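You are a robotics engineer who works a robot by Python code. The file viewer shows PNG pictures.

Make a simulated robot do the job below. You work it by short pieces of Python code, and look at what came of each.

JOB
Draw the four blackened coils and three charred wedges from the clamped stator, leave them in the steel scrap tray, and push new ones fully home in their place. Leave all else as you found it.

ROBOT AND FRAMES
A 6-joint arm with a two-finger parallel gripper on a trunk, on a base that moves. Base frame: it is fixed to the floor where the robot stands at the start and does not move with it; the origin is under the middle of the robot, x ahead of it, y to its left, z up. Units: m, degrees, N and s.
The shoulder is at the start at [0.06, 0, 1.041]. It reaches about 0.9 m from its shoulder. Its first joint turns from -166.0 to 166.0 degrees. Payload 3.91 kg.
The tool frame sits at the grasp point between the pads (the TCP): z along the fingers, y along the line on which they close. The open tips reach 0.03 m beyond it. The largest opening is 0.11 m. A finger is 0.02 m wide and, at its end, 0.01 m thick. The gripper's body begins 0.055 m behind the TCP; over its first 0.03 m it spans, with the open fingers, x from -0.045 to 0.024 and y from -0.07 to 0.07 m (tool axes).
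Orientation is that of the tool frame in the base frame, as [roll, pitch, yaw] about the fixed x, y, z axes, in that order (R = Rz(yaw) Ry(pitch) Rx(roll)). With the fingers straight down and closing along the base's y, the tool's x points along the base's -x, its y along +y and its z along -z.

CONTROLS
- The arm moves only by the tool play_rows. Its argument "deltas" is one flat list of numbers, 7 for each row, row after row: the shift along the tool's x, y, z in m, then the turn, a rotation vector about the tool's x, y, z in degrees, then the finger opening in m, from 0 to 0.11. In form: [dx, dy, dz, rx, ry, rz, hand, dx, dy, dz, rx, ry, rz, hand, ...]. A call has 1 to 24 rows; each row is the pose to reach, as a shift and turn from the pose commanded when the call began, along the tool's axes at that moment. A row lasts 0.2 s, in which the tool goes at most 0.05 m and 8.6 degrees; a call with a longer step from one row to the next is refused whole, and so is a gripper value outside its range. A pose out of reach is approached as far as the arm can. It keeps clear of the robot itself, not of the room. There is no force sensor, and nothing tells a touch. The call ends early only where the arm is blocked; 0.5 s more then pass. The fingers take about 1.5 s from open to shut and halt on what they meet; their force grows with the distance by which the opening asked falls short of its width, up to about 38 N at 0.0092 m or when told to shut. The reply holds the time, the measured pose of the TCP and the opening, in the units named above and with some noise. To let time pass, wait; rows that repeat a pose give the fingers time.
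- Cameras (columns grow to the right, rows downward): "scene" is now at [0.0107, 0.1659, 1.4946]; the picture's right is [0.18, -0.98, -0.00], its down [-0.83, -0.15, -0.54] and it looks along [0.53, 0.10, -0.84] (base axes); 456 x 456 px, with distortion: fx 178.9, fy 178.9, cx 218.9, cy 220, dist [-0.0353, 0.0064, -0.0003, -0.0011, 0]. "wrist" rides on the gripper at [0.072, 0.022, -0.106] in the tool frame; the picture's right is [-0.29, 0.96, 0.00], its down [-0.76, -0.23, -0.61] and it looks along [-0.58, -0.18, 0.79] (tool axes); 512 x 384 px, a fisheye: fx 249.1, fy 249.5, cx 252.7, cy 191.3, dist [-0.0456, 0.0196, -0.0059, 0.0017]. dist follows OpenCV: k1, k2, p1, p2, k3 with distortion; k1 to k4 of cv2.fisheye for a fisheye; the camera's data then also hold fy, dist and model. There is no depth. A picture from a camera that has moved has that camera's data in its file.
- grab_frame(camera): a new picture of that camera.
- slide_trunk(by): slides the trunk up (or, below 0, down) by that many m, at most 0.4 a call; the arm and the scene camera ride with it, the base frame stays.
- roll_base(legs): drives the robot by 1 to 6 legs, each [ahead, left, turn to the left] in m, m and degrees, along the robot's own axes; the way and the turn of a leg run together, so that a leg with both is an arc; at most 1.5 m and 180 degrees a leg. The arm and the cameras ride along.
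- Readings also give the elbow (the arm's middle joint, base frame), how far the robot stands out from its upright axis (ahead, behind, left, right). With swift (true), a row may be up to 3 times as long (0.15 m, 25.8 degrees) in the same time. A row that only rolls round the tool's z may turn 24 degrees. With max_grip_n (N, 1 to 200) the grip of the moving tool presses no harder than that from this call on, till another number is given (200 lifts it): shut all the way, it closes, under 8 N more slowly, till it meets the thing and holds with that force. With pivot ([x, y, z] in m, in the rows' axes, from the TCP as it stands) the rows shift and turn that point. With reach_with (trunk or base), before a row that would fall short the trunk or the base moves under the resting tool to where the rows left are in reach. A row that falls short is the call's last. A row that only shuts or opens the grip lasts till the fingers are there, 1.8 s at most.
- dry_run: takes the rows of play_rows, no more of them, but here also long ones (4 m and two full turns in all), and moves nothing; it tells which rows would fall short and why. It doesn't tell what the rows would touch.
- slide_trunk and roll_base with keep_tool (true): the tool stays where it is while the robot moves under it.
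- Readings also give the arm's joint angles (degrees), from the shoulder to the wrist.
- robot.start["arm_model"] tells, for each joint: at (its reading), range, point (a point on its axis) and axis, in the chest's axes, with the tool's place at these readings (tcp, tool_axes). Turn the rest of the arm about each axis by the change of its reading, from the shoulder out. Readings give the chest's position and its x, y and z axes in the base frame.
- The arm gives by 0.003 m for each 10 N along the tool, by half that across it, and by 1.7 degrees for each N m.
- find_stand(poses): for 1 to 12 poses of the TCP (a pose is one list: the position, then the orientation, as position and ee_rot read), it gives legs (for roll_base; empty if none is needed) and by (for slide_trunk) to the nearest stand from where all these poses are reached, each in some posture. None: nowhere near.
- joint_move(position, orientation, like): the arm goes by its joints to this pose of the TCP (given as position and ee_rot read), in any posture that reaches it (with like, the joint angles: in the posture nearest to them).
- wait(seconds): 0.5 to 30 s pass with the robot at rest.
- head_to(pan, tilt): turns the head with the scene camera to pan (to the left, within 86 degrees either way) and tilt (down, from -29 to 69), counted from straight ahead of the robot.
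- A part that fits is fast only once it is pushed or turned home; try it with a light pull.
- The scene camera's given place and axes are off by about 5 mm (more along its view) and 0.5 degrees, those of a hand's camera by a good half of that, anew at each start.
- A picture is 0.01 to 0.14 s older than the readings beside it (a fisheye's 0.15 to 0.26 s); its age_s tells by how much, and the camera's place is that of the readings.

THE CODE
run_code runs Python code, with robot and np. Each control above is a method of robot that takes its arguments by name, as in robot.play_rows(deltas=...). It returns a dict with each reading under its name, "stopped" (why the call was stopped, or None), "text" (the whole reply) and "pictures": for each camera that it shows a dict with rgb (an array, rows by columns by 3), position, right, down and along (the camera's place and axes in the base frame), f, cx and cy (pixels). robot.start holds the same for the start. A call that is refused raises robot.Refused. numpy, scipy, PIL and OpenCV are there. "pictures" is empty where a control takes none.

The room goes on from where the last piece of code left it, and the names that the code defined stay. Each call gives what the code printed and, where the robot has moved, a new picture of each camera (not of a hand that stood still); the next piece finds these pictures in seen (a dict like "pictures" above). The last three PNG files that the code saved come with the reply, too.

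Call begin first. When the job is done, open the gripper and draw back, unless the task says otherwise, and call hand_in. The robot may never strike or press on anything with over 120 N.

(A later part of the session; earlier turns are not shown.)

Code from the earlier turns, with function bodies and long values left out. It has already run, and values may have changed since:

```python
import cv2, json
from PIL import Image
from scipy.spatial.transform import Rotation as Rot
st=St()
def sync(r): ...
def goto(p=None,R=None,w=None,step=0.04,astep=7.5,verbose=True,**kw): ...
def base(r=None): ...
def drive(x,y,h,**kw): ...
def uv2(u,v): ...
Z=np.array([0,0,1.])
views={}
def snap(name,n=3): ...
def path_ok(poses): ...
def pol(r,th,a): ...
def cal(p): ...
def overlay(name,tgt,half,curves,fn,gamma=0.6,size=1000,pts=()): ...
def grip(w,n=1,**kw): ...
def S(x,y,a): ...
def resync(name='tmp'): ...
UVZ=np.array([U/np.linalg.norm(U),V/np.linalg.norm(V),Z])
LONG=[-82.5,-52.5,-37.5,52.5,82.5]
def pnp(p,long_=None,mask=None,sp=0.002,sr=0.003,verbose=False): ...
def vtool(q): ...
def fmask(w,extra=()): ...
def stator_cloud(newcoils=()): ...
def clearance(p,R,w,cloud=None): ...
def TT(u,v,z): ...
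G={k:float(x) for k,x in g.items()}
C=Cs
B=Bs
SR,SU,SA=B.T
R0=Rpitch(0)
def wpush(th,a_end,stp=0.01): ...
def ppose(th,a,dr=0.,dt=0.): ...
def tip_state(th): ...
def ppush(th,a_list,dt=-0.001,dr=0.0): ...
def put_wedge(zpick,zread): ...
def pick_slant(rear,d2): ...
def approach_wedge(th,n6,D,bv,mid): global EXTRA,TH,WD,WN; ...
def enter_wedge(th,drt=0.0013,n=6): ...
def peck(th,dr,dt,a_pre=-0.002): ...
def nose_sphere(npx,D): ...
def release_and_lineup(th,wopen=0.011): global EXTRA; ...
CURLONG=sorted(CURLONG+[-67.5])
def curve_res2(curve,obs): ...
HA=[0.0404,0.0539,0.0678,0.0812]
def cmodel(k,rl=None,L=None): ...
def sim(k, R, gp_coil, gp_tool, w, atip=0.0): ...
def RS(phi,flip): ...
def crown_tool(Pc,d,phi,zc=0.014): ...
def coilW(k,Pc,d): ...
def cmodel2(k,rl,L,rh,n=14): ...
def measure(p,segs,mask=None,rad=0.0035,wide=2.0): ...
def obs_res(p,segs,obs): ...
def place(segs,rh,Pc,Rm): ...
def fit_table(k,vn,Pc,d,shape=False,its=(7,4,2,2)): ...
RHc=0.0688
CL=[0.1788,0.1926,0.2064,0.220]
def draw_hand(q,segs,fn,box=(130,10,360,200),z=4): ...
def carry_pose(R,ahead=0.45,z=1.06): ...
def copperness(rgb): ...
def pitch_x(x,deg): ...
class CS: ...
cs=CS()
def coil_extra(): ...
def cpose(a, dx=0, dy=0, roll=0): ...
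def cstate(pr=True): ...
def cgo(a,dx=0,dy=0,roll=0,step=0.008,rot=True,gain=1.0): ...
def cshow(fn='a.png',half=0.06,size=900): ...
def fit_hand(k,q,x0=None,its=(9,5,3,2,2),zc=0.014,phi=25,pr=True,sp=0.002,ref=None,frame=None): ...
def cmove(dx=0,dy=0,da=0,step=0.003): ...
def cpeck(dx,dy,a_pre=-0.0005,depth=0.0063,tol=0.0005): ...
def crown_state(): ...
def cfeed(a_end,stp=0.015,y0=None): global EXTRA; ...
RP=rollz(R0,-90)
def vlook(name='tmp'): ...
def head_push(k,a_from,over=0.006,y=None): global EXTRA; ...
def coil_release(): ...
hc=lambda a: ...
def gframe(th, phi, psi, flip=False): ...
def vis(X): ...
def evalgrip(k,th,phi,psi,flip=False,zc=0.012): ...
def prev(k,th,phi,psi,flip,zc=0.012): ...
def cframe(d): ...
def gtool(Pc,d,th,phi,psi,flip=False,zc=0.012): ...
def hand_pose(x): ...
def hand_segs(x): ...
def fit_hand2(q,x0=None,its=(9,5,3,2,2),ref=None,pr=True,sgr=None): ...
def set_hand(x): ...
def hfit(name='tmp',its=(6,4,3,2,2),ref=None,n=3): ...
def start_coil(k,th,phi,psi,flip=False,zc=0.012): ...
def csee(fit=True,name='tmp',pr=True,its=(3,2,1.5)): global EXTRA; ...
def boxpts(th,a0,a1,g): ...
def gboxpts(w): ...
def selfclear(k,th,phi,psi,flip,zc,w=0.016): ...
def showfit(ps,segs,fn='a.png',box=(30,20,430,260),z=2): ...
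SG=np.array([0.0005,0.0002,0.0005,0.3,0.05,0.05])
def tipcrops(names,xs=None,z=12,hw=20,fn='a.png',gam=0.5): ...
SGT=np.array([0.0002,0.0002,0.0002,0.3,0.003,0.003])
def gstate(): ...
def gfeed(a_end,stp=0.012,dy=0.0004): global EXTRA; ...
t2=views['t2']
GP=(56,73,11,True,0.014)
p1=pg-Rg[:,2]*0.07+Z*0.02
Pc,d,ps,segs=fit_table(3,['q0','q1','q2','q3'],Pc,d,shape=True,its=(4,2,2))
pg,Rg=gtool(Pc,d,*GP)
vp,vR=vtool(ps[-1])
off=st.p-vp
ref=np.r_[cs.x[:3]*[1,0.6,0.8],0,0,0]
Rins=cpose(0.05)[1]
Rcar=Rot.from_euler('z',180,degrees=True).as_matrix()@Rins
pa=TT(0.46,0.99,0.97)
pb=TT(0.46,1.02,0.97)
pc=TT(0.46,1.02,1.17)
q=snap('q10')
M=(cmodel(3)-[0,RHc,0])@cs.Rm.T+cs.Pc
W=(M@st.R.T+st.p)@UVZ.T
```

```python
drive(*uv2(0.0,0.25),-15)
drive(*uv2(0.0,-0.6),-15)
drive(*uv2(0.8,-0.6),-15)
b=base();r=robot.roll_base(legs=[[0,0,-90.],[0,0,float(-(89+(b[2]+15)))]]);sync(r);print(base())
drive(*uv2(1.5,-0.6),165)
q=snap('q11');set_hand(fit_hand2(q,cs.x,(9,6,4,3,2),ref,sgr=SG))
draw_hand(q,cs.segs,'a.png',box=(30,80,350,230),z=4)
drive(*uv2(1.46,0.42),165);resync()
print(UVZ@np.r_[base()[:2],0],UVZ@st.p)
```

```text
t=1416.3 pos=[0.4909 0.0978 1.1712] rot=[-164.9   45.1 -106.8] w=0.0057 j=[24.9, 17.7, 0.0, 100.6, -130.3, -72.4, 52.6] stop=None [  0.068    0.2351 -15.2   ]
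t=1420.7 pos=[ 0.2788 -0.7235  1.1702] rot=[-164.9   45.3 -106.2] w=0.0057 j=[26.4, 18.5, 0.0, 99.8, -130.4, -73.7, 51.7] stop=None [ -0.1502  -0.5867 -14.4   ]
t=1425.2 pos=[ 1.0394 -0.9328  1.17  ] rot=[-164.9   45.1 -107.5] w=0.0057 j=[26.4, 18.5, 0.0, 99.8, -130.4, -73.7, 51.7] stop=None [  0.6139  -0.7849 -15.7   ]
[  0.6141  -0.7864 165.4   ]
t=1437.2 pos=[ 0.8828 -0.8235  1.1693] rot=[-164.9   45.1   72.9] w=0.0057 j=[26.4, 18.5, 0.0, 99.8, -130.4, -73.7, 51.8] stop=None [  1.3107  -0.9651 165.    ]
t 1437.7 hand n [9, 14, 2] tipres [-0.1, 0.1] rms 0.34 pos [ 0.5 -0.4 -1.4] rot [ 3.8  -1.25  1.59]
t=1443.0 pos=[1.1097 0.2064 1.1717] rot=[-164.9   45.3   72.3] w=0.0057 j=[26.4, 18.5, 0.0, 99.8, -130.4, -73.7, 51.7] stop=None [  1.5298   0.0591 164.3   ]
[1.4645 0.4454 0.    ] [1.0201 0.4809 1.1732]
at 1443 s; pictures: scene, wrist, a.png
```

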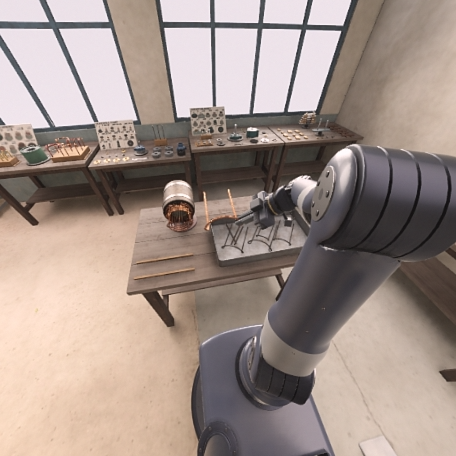

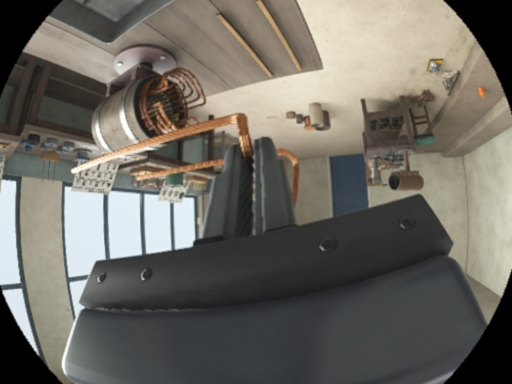

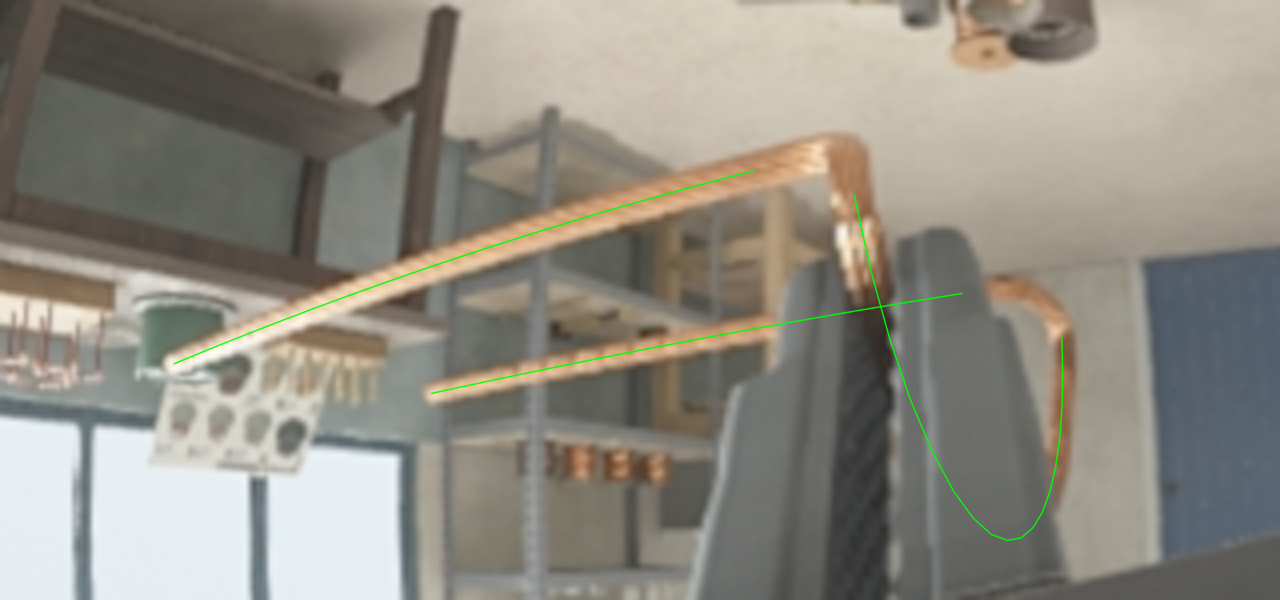

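```python
cs.ref=cs.x.copy()
p,R=cpose(0.11,0,0.001);p0=p+Z*0.09+SA*0.01
assert path_ok([(p0,R),(p,R),cpose(0.0),cpose(-0.115)])
goto(p0,R,step=0.02,astep=3,verbose=False);goto(p,R,step=0.012)
csee(False,'q12');cshow('b.png',0.085,900)
x=fit_hand2(views['q12'],cs.x,(4,3,2,1.5),cs.ref,sgr=np.array([0.0003,0.0002,0.0003,0.3,0.01,0.01]))
tipcrops(['q10','q11','q12'])
```

```text
[  -1.4   25.     0.   112.4 -110.6  -48.7   46.1]
[ -1.4  40.3   0.  112.1 -96.9 -45.1  26.1]
[  -1.2   49.2    0.    90.2 -109.1  -48.2   43.5]
[  -1.    61.4    0.    62.6 -120.3  -54.8   61.2]
min |j5| 45.1
t=1449.0 pos=[1.0581 0.0358 0.9947] rot=[-167.    46.9   73.4] w=0.0057 j=[-0.9, 39.9, 0.0, 112.1, -97.6, -45.4, 26.7] stop=None err [-0.1  2.   2.1]
  tips L [  2.1  -0.8 114.5] R [  3.1  -0.6 114.8] | mid [  2.6  -0.7 114.6] | pitch -0.14 yaw -0.17 roll 0.08 | droop 3.80 rc [ 2.1  2.2 -0.9]
t 1449.5 hand n [9, 13, 2] tipres [-0.2, 0.2] rms 0.36 pos [ 0.5 -0.4 -1.4] rot [ 3.8  -1.2   1.77]
at 1449 s; pictures: scene, wrist, b.png, a.png
```

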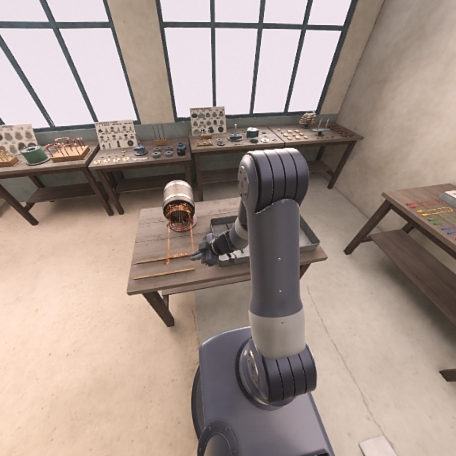

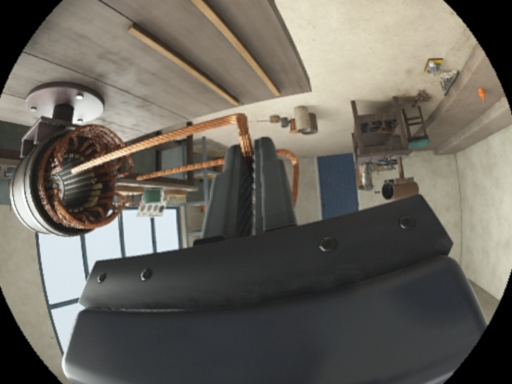

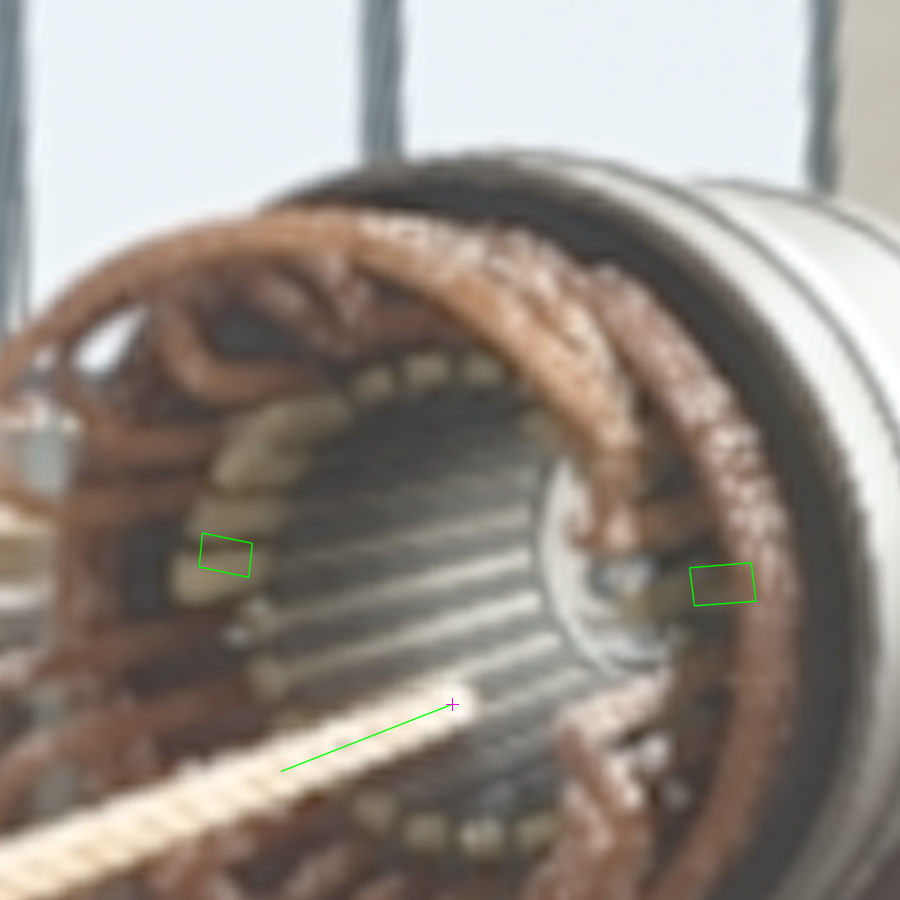

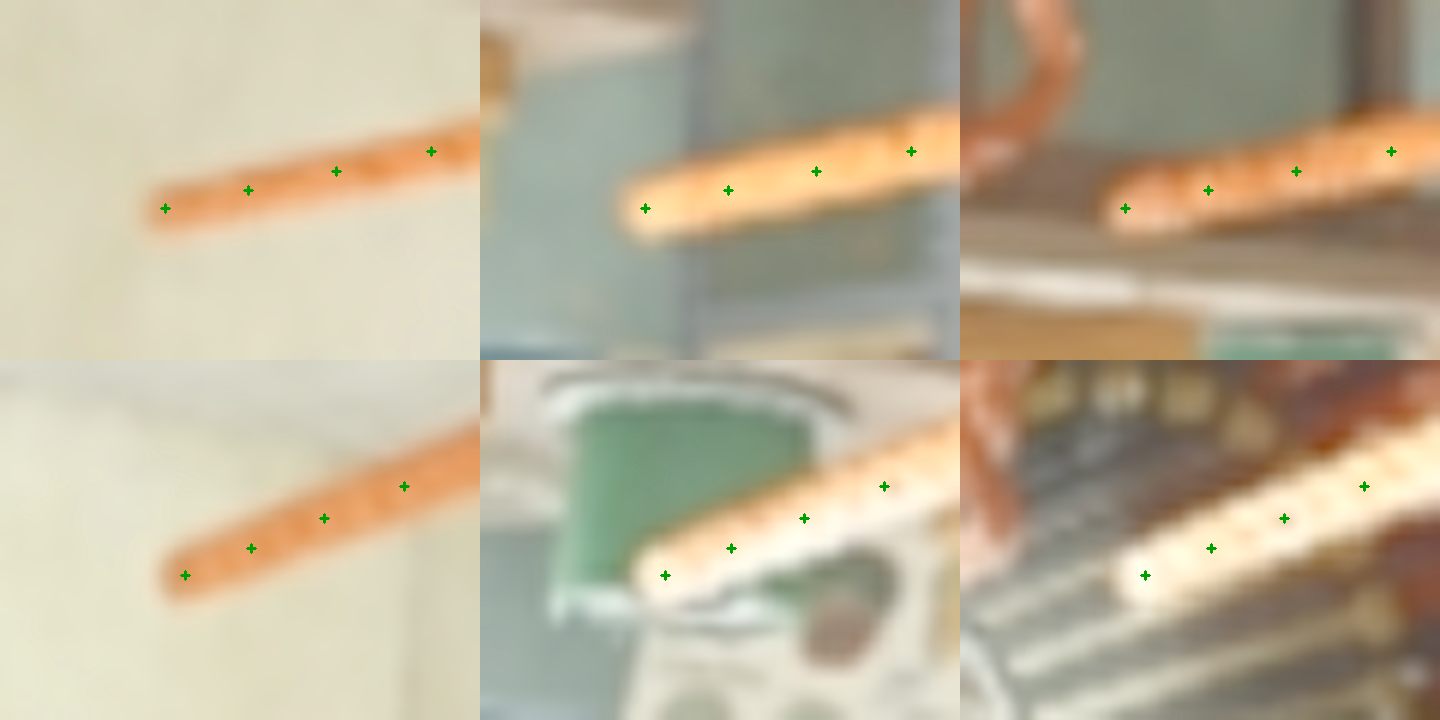

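```python
set_hand(x);cs.ref=cs.x.copy();cstate()
cgo(0.09,0,0.0002);csee(False)
cgo(0.06,0,0.0002);csee(False,'q13');fit_hand2(views['q13'],cs.x,(3,2,1.5),cs.ref,sgr=SGT)
cgo(0.03,0,0.0002);csee(False,'q14');fit_hand2(views['q14'],cs.x,(3,2,1.5),cs.ref,sgr=SGT)
tipcrops(['q12','q13','q14']);cshow('b.png',0.085,900)
```

```text
tips L [  2.1  -0.9 114.5] R [  3.1  -0.5 114.8] | mid [  2.6  -0.7 114.7] | pitch -0.10 yaw -0.15 roll 0.25 | droop 3.80 rc [ 2.1  2.2 -0.9]
  tips L [-3.1  1.4 94.6] R [-2.1  1.4 94.1] | mid [-2.6  1.4 94.4] | pitch 0.15 yaw 0.30 roll 0.01 | droop 3.80 rc [ 1.1  2.2 -0.3]
  tips L [-0.6 -1.1 61.5] R [ 0.3 -1.5 61.5] | mid [-0.2 -1.3 61.5] | pitch -0.10 yaw -0.02 roll -0.19 | droop 3.80 rc [-0.7  1.6 -0.7]
t 1452.5 hand n [9, 12, 2] tipres [-3.0, 0.9] rms 1.51 pos [ 0.5 -0.4 -1.4] rot [ 3.5  -1.15  1.75]
  tips L [-0.9 -0.3 32.9] R [ 0.1 -0.4 32.9] | mid [-0.4 -0.4 32.9] | pitch -0.17 yaw 0.01 roll -0.04 | droop 3.80 rc [ 0.7  2.2 -2.8]
t 1454.2 hand n [9, 13, 2] tipres [1.5, -1.6] rms 1.05 pos [ 0.5 -0.4 -1.4] rot [ 3.56 -1.25  1.7 ]
at 1454 s; pictures: scene, wrist, a.png, b.png
```

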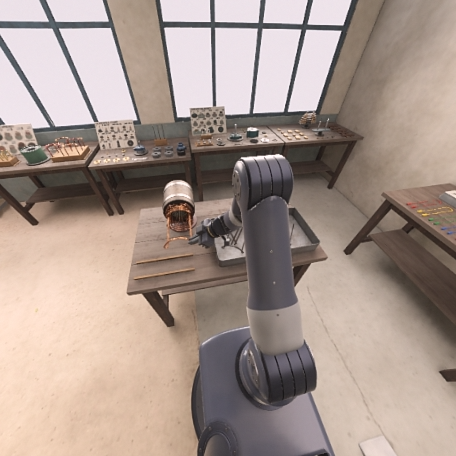

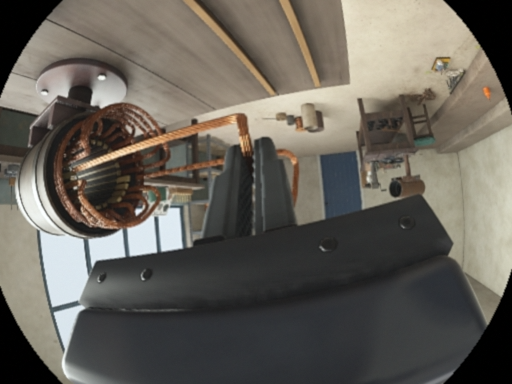

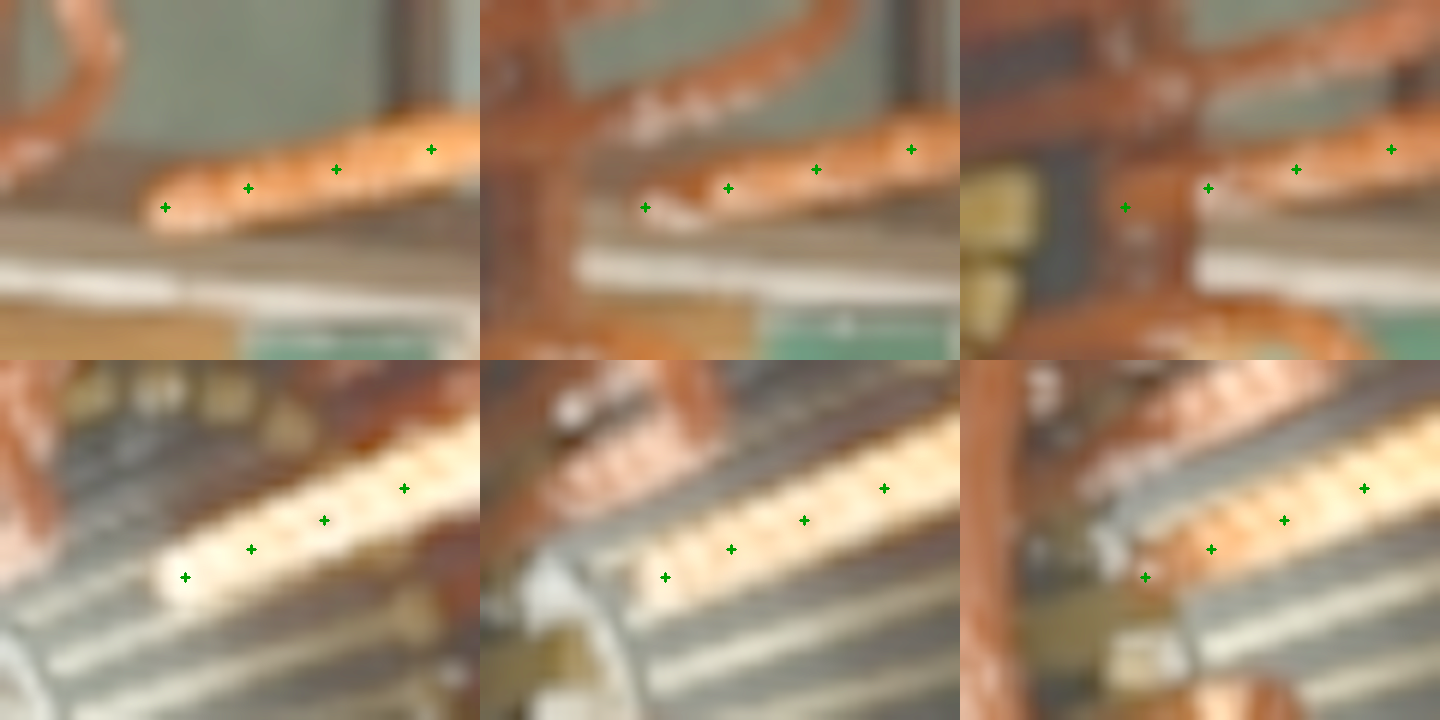

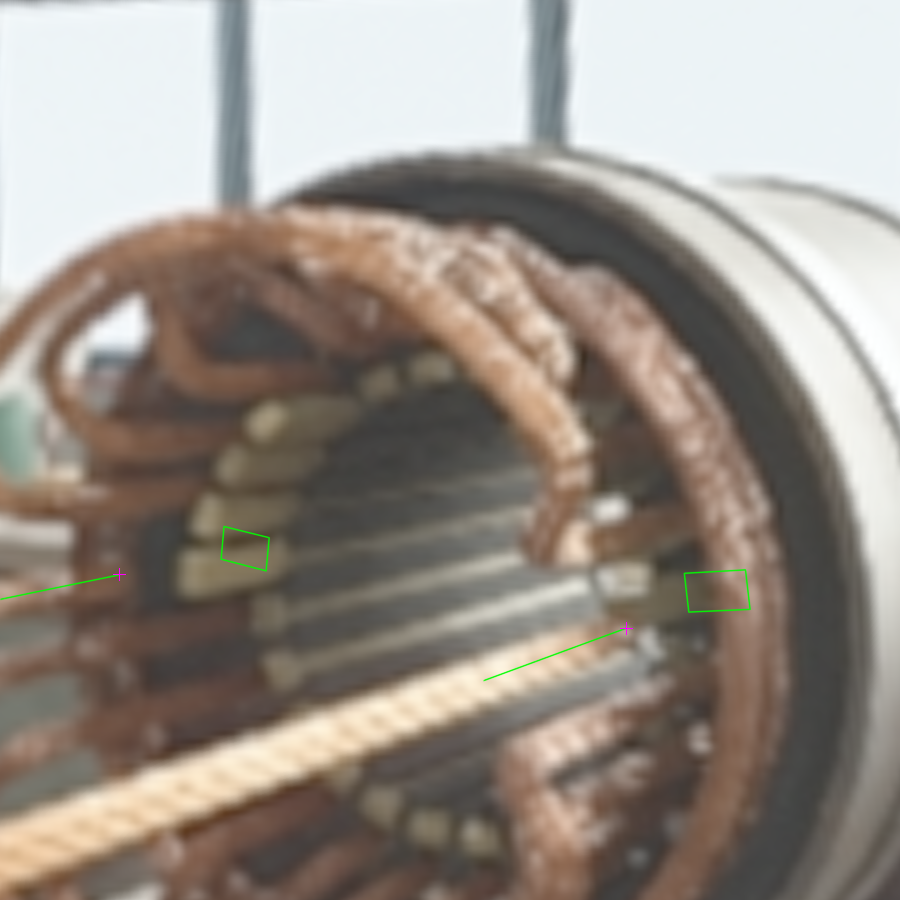

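```python
cgo(0.012,0,0.0004,rot=False);csee(False,'q15')
ok=cpeck(0,0.0004,0.003,depth=0.0058);print(ok)
views['q16']=views['tmp'];tipcrops(['q14','q15','q16']);cshow('b.png',0.085,900)
```

```text
tips L [-1.1  1.6 14.3] R [-0.2  1.8 14.4] | mid [-0.6  1.7 14.3] | pitch -0.05 yaw -0.06 roll 0.12 | droop 3.80 rc [-0.   4.  -1.8]
  tips L [-1.  -1.1  5.7] R [ 0.  -0.5  5.5] | mid [-0.5 -0.8  5.6] | pitch -0.05 yaw 0.08 roll 0.35 | droop 3.80 rc [-1.9  0.7 -0.5]
  tips L [-0.2  0.4  3. ] R [0.8 1.  3. ] | mid [0.3 0.7 3. ] | pitch 0.18 yaw 0.00 roll 0.30 | droop 3.80 rc [-0.   2.  -1.4]
  tips L [-1.2  0.3 -6.8] R [-0.2  0.8 -6.9] | mid [-0.7  0.6 -6.8] | pitch 0.11 yaw 0.04 roll 0.24 | droop 3.80 rc [-1.6  0.8 -1.1]
  tips L [-1.8  0.  -9.2] R [-0.8  0.3 -9.3] | mid [-1.3  0.2 -9.2] | pitch 0.03 yaw 0.06 roll 0.15 | droop 3.80 rc [-0.8 -0.2 -0.6]
True
at 1463 s; pictures: scene, wrist, a.png, b.png
```

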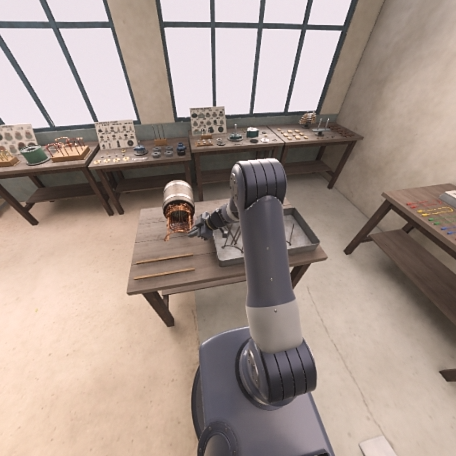

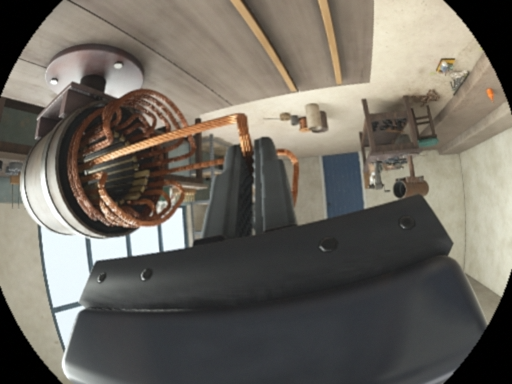

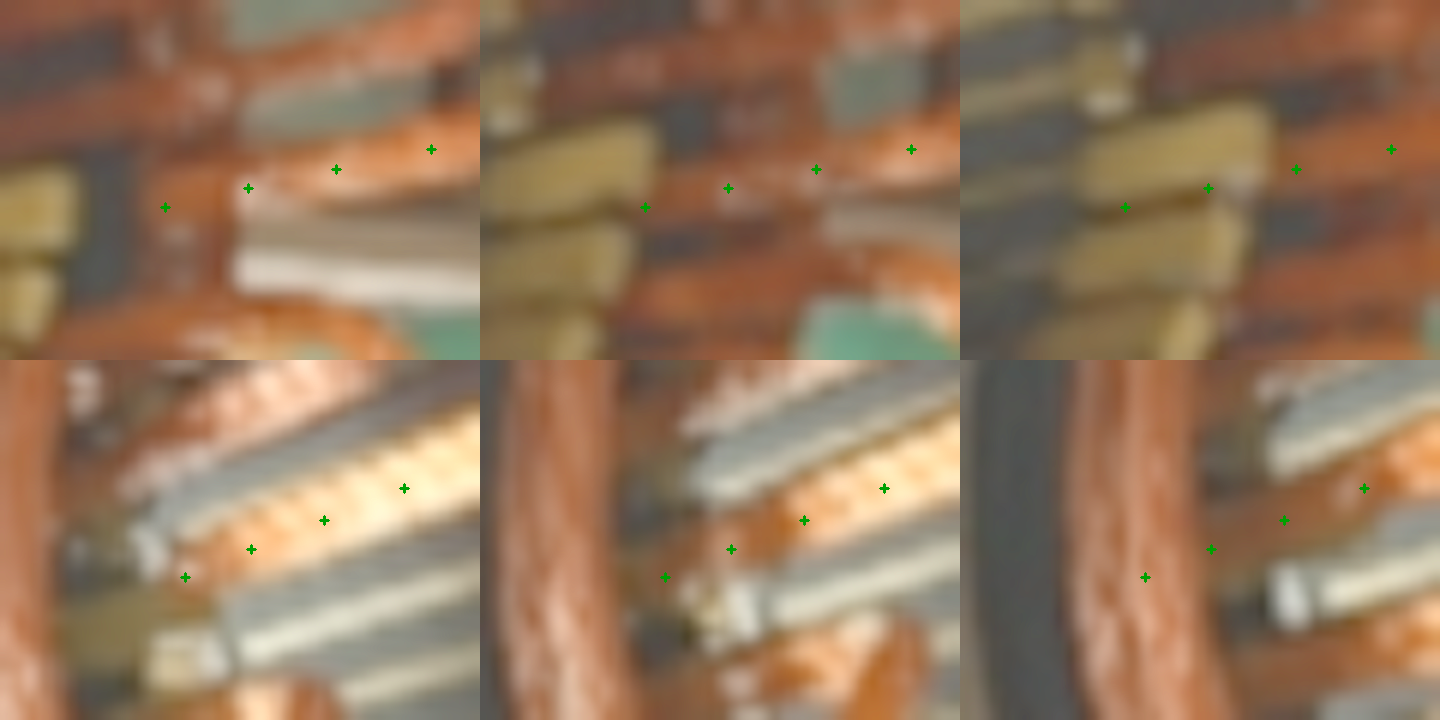

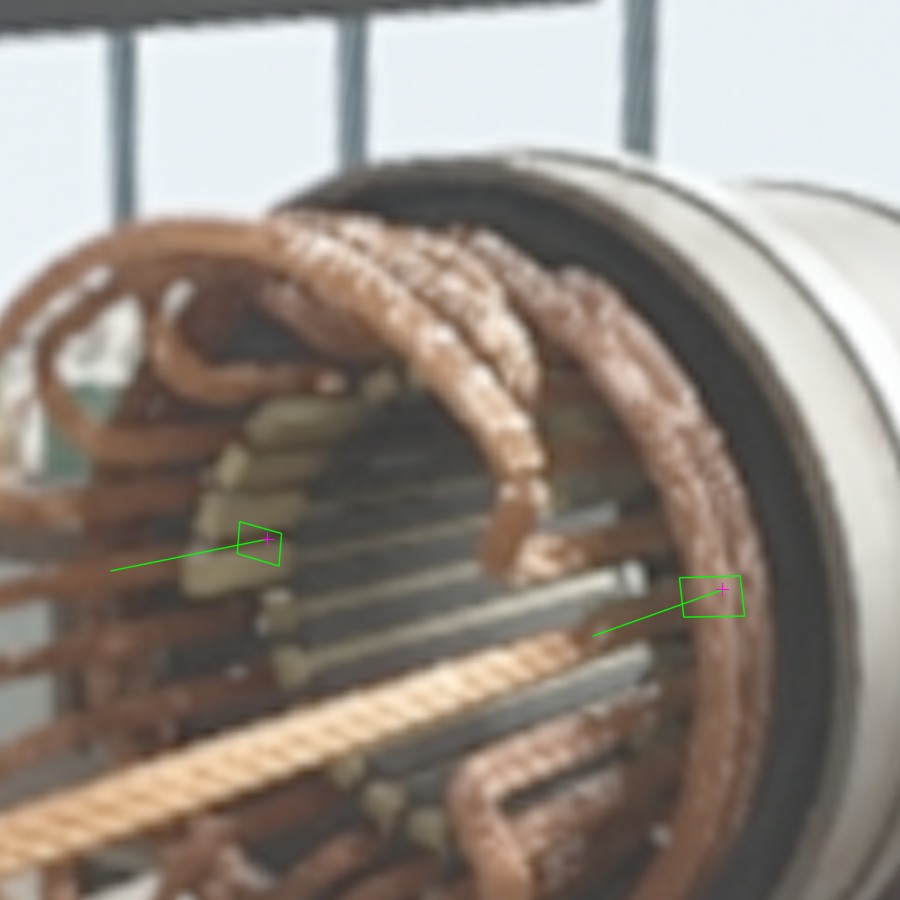

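```python
cl=stator_cloud((0,1,2))
for a in(0.115,0.11,0.105): print(a,clearance(*cpose(a-CL[3]),0.018,cl))
ok=gfeed(0.185,dy=0.0003);draw_hand(views['tmp'],cs.segs,'a.png',box=(30,60,350,230),z=4)
if ok: ok=gfeed(0.110,dy=0.0003);print(ok,st.last['joint angles']);draw_hand(views['tmp'],cs.segs,'b.png',box=(30,40,350,250),z=4)
```

```text
0.115 [ 75 105 125  22  21  49  54]
0.11 [ 74 104 123  17  17  45  49]
0.105 [ 73 103 120  13  13  41  44]
grip [  0.1  -1.  194.8] lag -1.1 rc [-0.   0.2 -1.7] 0.0057 rot [0.07 0.1  0.23]
grip [ -0.3  -0.4 186. ] lag 1.0 rc [ 0.4  0.2 -0.3] 0.0057 rot [-0.03  0.09  0.27]
grip [  0.8   0.3 175.1] lag 1.1 rc [-0.  -0.4 -0.1] 0.0057 rot [-0.01  0.08  0.11]
grip [ -0.2  -0.4 161.8] lag -1.3 rc [-1.3  0.6 -1.2] 0.0057 rot [-0.1   0.05  0.13]
grip [ -0.3  -0.5 149.9] lag 0.1 rc [-0.3  0.4  0.1] 0.0057 rot [-0.09  0.04  0.03]
grip [ -0.1  -0.4 137.6] lag -0.3 rc [ 0.7  0.4 -0.3] 0.0057 rot [-0.01 -0.01 -0.01]
grip [ -0.1  -0.3 125.7] lag 0.1 rc [-0.   0.  -1.1] 0.0057 rot [-0.02  0.02 -0.01]
grip [  0.1   1.  113.2] lag -0.4 rc [ 1.   2.5 -0.4] 0.0057 rot [-0.11 -0.01  0.21]
grip [  1.1   1.  111.6] lag 1.6 rc [ 0.4  0.5 -0.8] 0.0057 rot [ 0.04 -0.04  0.1 ]
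True [-0.7, 60.1, 0.0, 64.1, -120.1, -54.9, 60.8]
at 1477 s; pictures: scene, wrist, a.png, b.png
```

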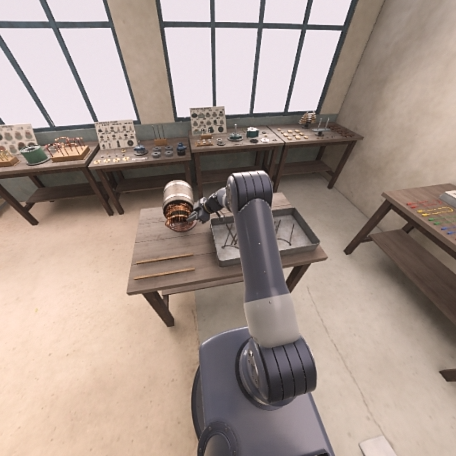

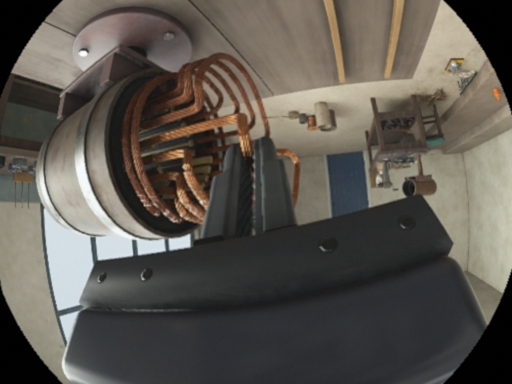

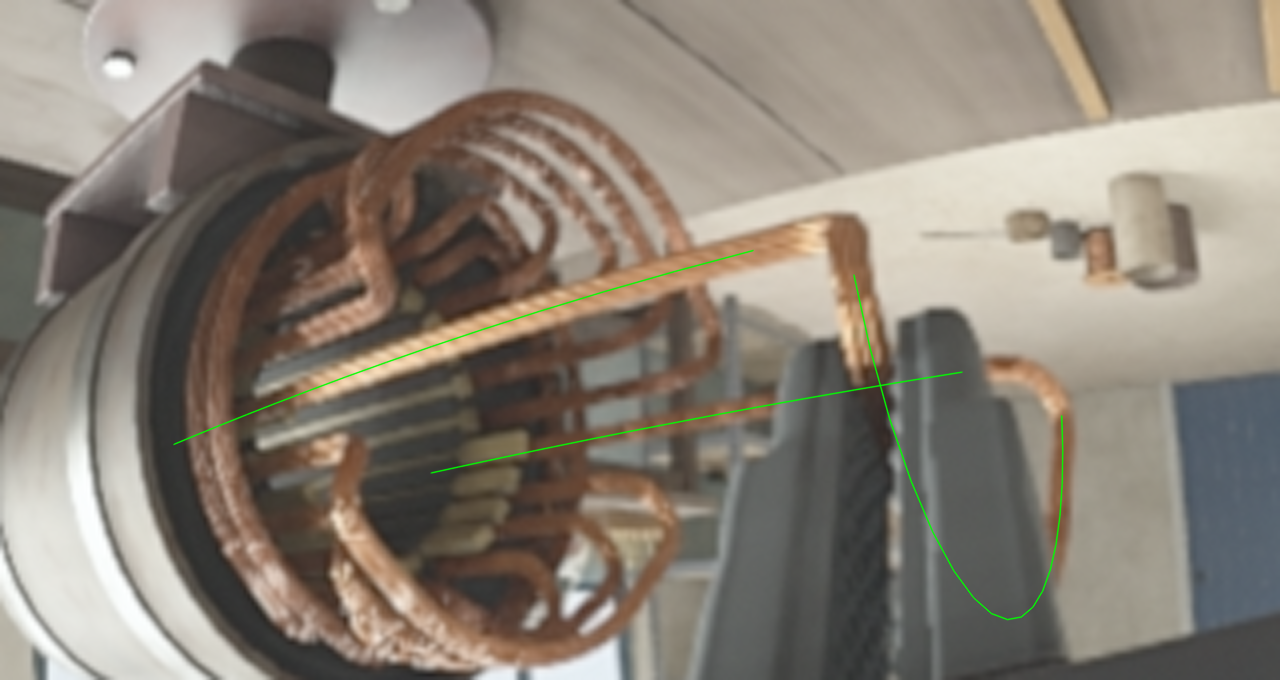

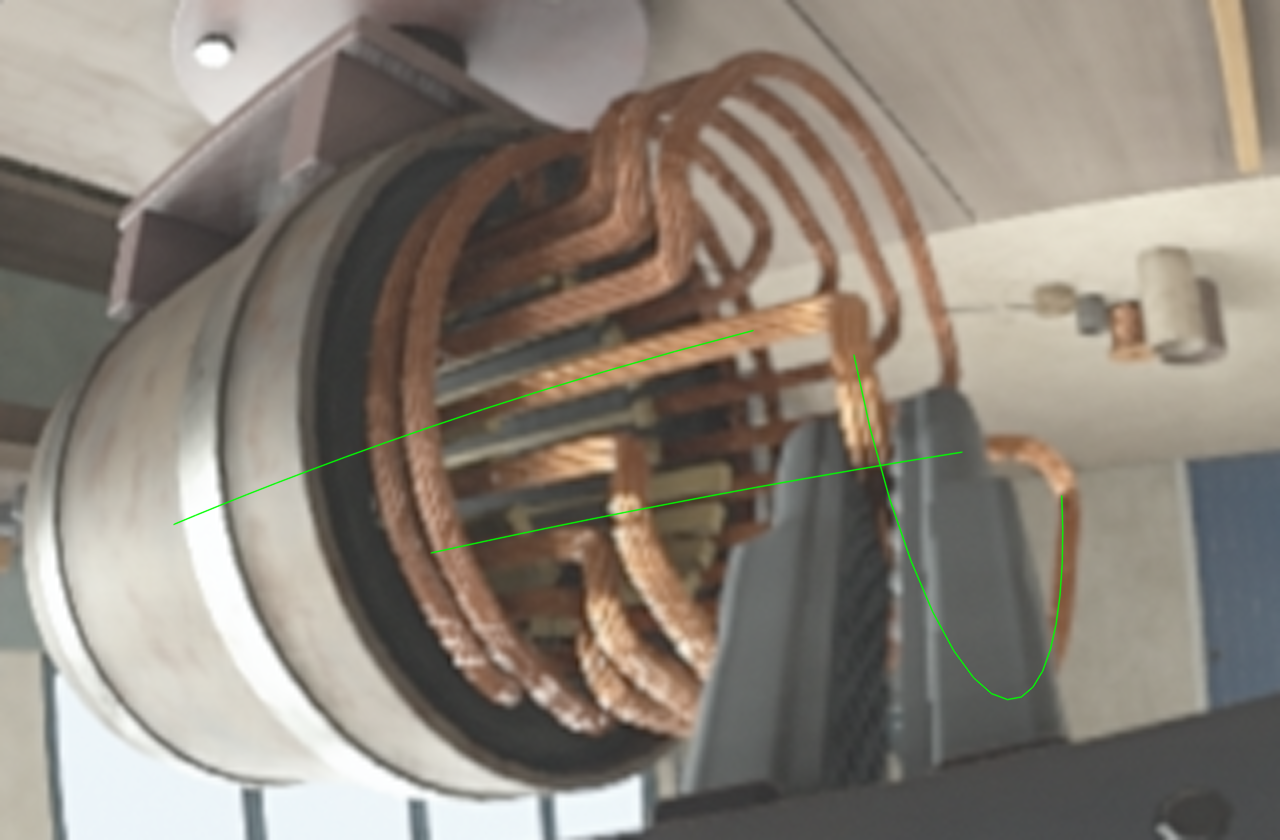

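```python
coil_release()
pa=S(0.06,0.09,0.205);pb=S(0,0.07,0.195)
assert path_ok([(pa,st.R),(pa,RP),(pb,RP),(S(0,0.07,0.10),RP)])
goto(pa,step=0.02,verbose=False);goto(pa,RP,w=0.0,verbose=False);goto(pb,RP,step=0.02)
head_push(3,0.116,over=0.003,y=0.0692)
```

```text
width 0.018
[  -1.7   45.5    0.    86.6 -114.4  -50.5   52.4]
[-26.9  57.3   0.  107.5  27.3 -77.4  -6.8]
[-34.2  62.    0.   99.   35.2 -75.2 -10.7]
[-27.7  66.3   0.   82.4  31.  -63.4 -15.4]
min |j5| 42.4
t=1487.6 pos=[0.9092 0.0093 1.0181] rot=[ 13.4  89.3 177.8] w=0.0000 j=[-34.0, 61.4, 0.0, 99.6, 35.1, -75.1, -10.5] stop=None err [0.9 2.1 1.6]
  vs err [1.32 0.19 0.06] [0.12 0.04 0.11]
  vs err [ 0.27 -0.17  0.4 ] [0.17 0.   0.12]
cmd a 108.0 tip [ -0.3  68.6 107. ] lag -1.0 rc [ 1.6 -0.1 -0.4]
cmd a 96.0 tip [-1.2 69.1 94.7] lag -1.3 rc [-0.8  0.5 -1.9]
cmd a 86.2 tip [-0.2 70.  86.2] lag -0.0 rc [-0.6  1.6  1.1]
cmd a 83.2 tip [-0.3 69.8 86.1] lag 2.9 rc [-0.6  1.9  4. ]
cmd a 80.7 tip [-0.2 69.8 85.9] lag 5.2 rc [-0.7  2.2  6.5]
cmd a 81.2 tip [-0.2 69.8 86. ] lag 4.8 rc [-0.7  2.5  6. ]
at 1502 s; pictures: scene, wrist
```

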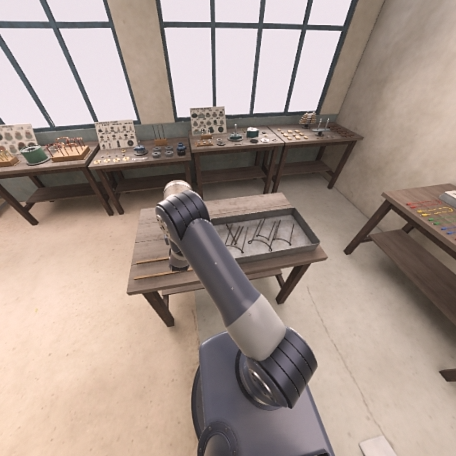

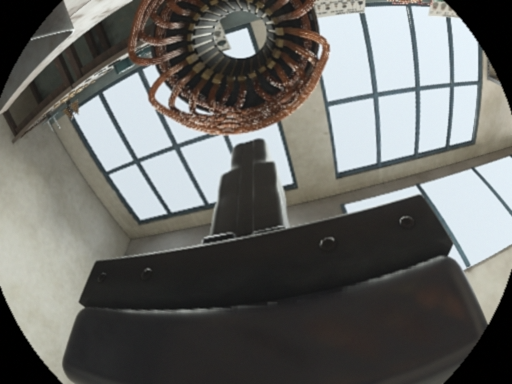

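```python
goto(S(0,0.07,0.2),RP,step=0.02,verbose=False)
s0=views['s0'];pm=S(0,0.12,0.21)
assert path_ok([(pm,R0),(pm,t2['tR']),(t2['tp'],t2['tR']),(pm,t2['tR']),(pm,R0),(s0['tp']+SA*0.04,s0['tR']),(s0['tp'],s0['tR'])])
goto(pm,R0,w=0.11,verbose=False);goto(pm,t2['tR'],verbose=False);goto(t2['tp']-Z*0.003,t2['tR'],step=0.02)
v=vlook('r0');vo=pnp(t2,LONG,fmask(0.11))
cv=[(cmodel(k)[22:-22]+[0,0,HA[k]])@B.T+C for k in range(4)]
a=overlay(vo,S(0,0.05,0.05),0.08,cv,None,size=800)[0];b_=overlay(v,S(0,0.05,0.05),0.08,cv,None,size=800)[0]
Image.fromarray(np.hstack([a,b_])).save('a.png')
goto(pm,t2['tR'],verbose=False);goto(pm,R0,verbose=False);goto(s0['tp']+SA*0.04,s0['tR'],verbose=False);goto(s0['tp'],s0['tR'],step=0.02)
v=vlook('r1');vo=pnp(s0,LONG,fmask(0.11))
a=overlay(vo,S(0,0.02,0.04),0.085,[],None,size=800)[0];b_=overlay(v,S(0,0.02,0.04),0.085,[],None,size=800)[0]
Image.fromarray(np.hstack([a,b_])).save('b.png')
```

```text
[-35.5  53.    0.  104.1  37.2 -72.4  76.6]
[-36.5  46.8   0.  103.4  48.2 -57.  137.4]
[-30.2  49.1   0.   89.6  47.8 -46.6 129.8]
[-36.5  46.8   0.  103.4  48.2 -57.  137.4]
[-35.5  53.    0.  104.1  37.2 -72.4  76.6]
[-47.1  66.    0.   77.4  70.4 -76.   55.9]
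[-43.9  68.4   0.   70.6  68.9 -72.6  52.4]
min |j5| 46.6
t=1509.5 pos=[0.8433 0.0263 1.0891] rot=[ 120.3  -66.8 -137.1] w=0.1100 j=[-30.1, 49.3, 0.0, 89.5, 47.7, -46.3, 129.9] stop=None err [-0.9 -0.   2.1]
Traceback (most recent call last):
  File "code47", line 45, in pnp
    o=least_squares(lambda y:f(y*1e-3),x*1e3,loss='soft_l1',diff_step=None,max_nfev=25,xtol=1e-3,ftol=1e-5);x=o.x*1e-3
  File "code47", line 45, in <lambda>
    o=least_squares(lambda y:f(y*1e-3),x*1e3,loss='soft_l1',diff_step=None,max_nfev=25,xtol=1e-3,ftol=1e-5);x=o.x*1e-3
                             ~^^^^^^^^
  File "code47", line 44, in <lambda>
    f=lambda x:np.r_[ring_res(adj(p0,x[:3],x[3:]),C,B,G,pat,long_)*0.5,x[:3]/sp,x[3:]/sr]
                     ~~~~~~~~^^^^^^^^^^^^^^^^^^^^^^^^^^^^^^^^^^^^^
  File "code74", line 31, in ring_res
    return np.concatenate(out)
           ~~~~~~~~~~~~~~^^^^^
ValueError: need at least one array to concatenate
at 1510 s; pictures: scene, wrist
```

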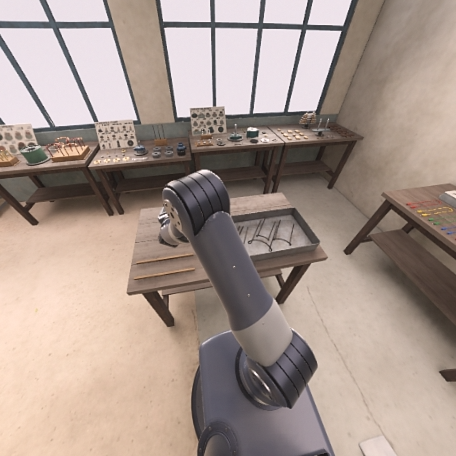

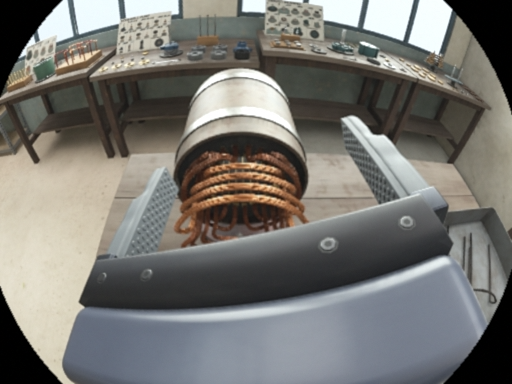

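```python
vo=pnp(t2,LONG,fmask(0.11));v=cal(views['r0'])
a=overlay(vo,S(0,0.05,0.05),0.08,[],None,size=800)[0];b_=overlay(v,S(0,0.05,0.05),0.08,[],None,size=800)[0]
ga=cv2.cvtColor(a,cv2.COLOR_RGB2GRAY).astype(np.float32);gb=cv2.cvtColor(b_,cv2.COLOR_RGB2GRAY).astype(np.float32)
m=cv2.matchTemplate(gb,ga[30:260,150:650],cv2.TM_CCOEFF_NORMED);j=np.unravel_index(m.argmax(),m.shape);dy,dx=j[0]-30,j[1]-150;print(dx,dy,m.max())
b_=np.roll(b_,(-dy,-dx),(0,1))
Image.fromarray(np.hstack([a,b_,np.hstack([a[:,:400],b_[:,400:]])])).save('a.png')
goto(pm,t2['tR'],verbose=False);goto(pm,R0,verbose=False);goto(s0['tp']+SA*0.04,s0['tR'],verbose=False);goto(s0['tp'],s0['tR'],step=0.02)
v=vlook('r1');vo=pnp(s0,LONG,fmask(0.11))
a=overlay(vo,S(0,0.02,0.04),0.085,[],None,size=800)[0];b_=overlay(v,S(0,0.02,0.04),0.085,[],None,size=800)[0]
Image.fromarray(np.hstack([a,b_])).save('b.png')
```

```text
0 2 0.9940941
t=1515.6 pos=[ 0.8442 -0.0566  1.0307] rot=[  89.8    0.3 -124.7] w=0.1100 j=[-44.1, 68.2, 0.0, 71.1, 68.6, -72.8, 52.7] stop=None err [ 1.  -0.5  0.7]
at 1516 s; pictures: scene, wrist, b.png
```

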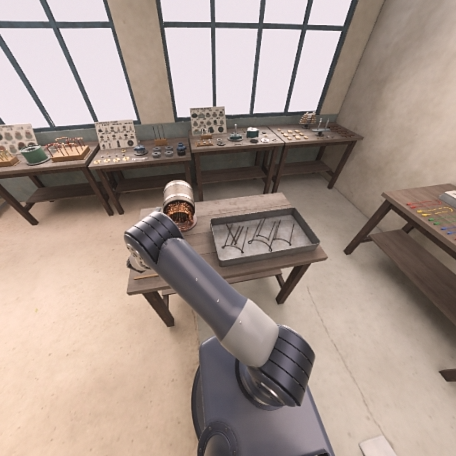

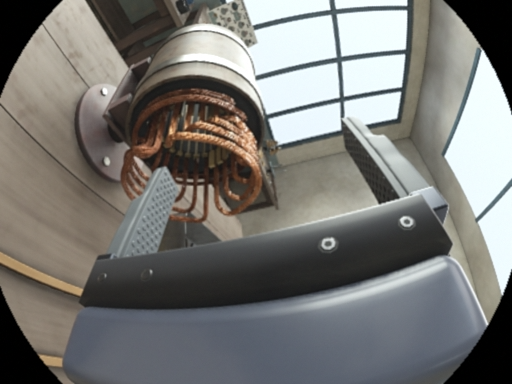

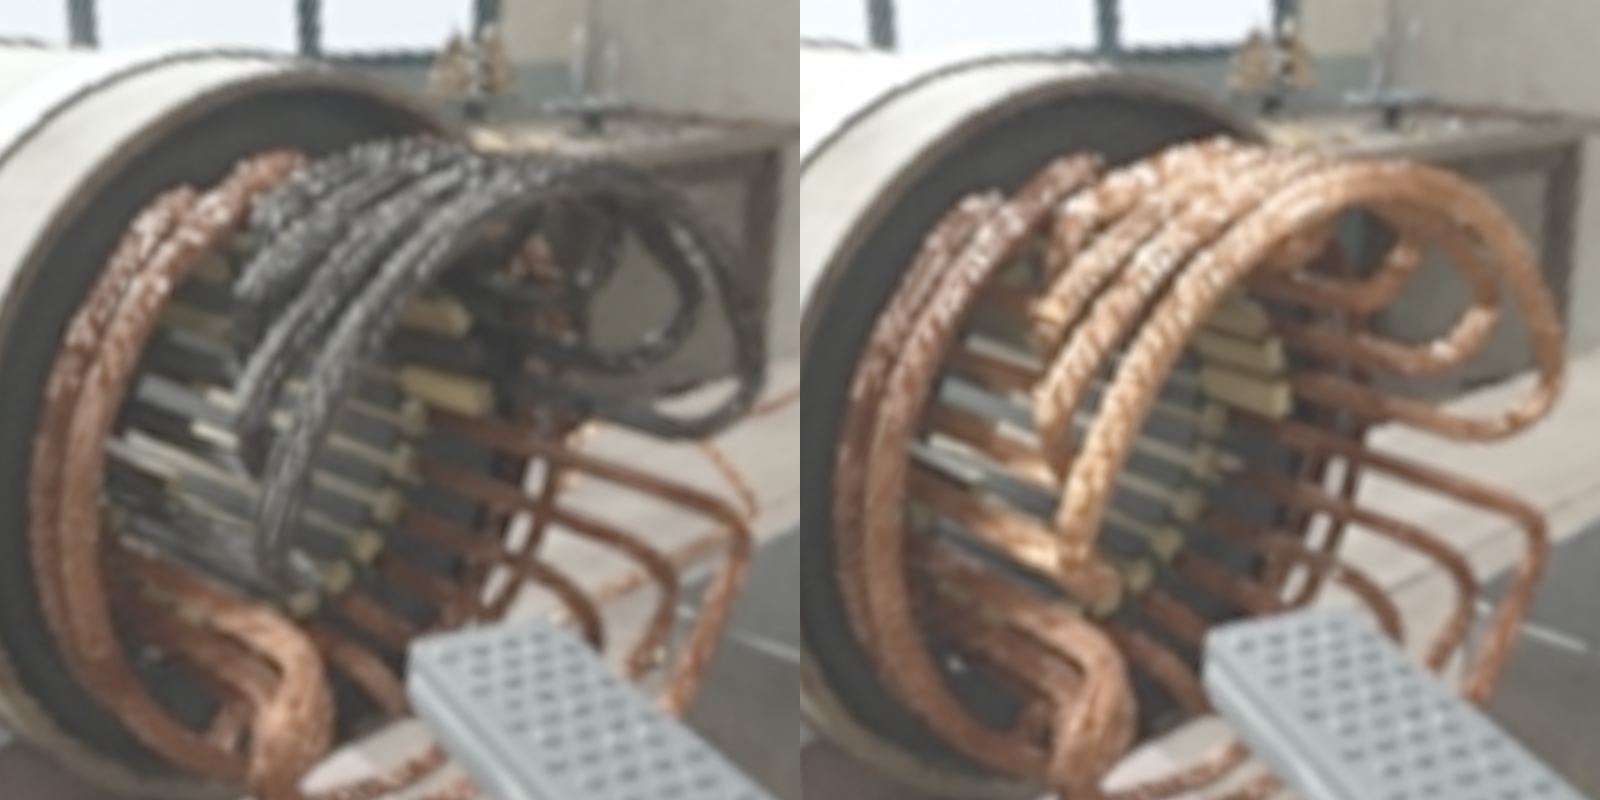

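```python
vo=pnp(t2,LONG,fmask(0.11));v=cal(views['r0'])
a=overlay(vo,S(0,0.05,0.05),0.08,[],None,size=800)[0];b_=np.roll(overlay(v,S(0,0.05,0.05),0.08,[],None,size=800)[0],-2,0)
Image.fromarray(np.hstack([np.hstack([b_[:,:400],a[:,400:]]),np.hstack([a[:,:400],b_[:,400:]])])).save('c.png')
goto(s0['tp']+SA*0.04,s0['tR'],verbose=False)
goto(S(0.07,0.0,0.19),R0,verbose=False);goto(S(0.125,-0.025,0.14),R0,step=0.02)
v=vlook('r2')
pts=[S(*pol(G['rw'],t,0.0217)) for t in CURLONG]
overlay(v,S(0,0.01,0.01),0.075,[],'d.png',size=1000,pts=pts)
```

```text
t=1519.7 pos=[0.8879 0.1456 0.9235] rot=[  88.9   -0.1 -105.4] w=0.1100 j=[-13.4, 76.8, 0.0, 91.1, 13.3, -79.3, 87.4] stop=None err [0.6 3.  1.3]
at 1520 s; pictures: scene, wrist, c.png, d.png
```

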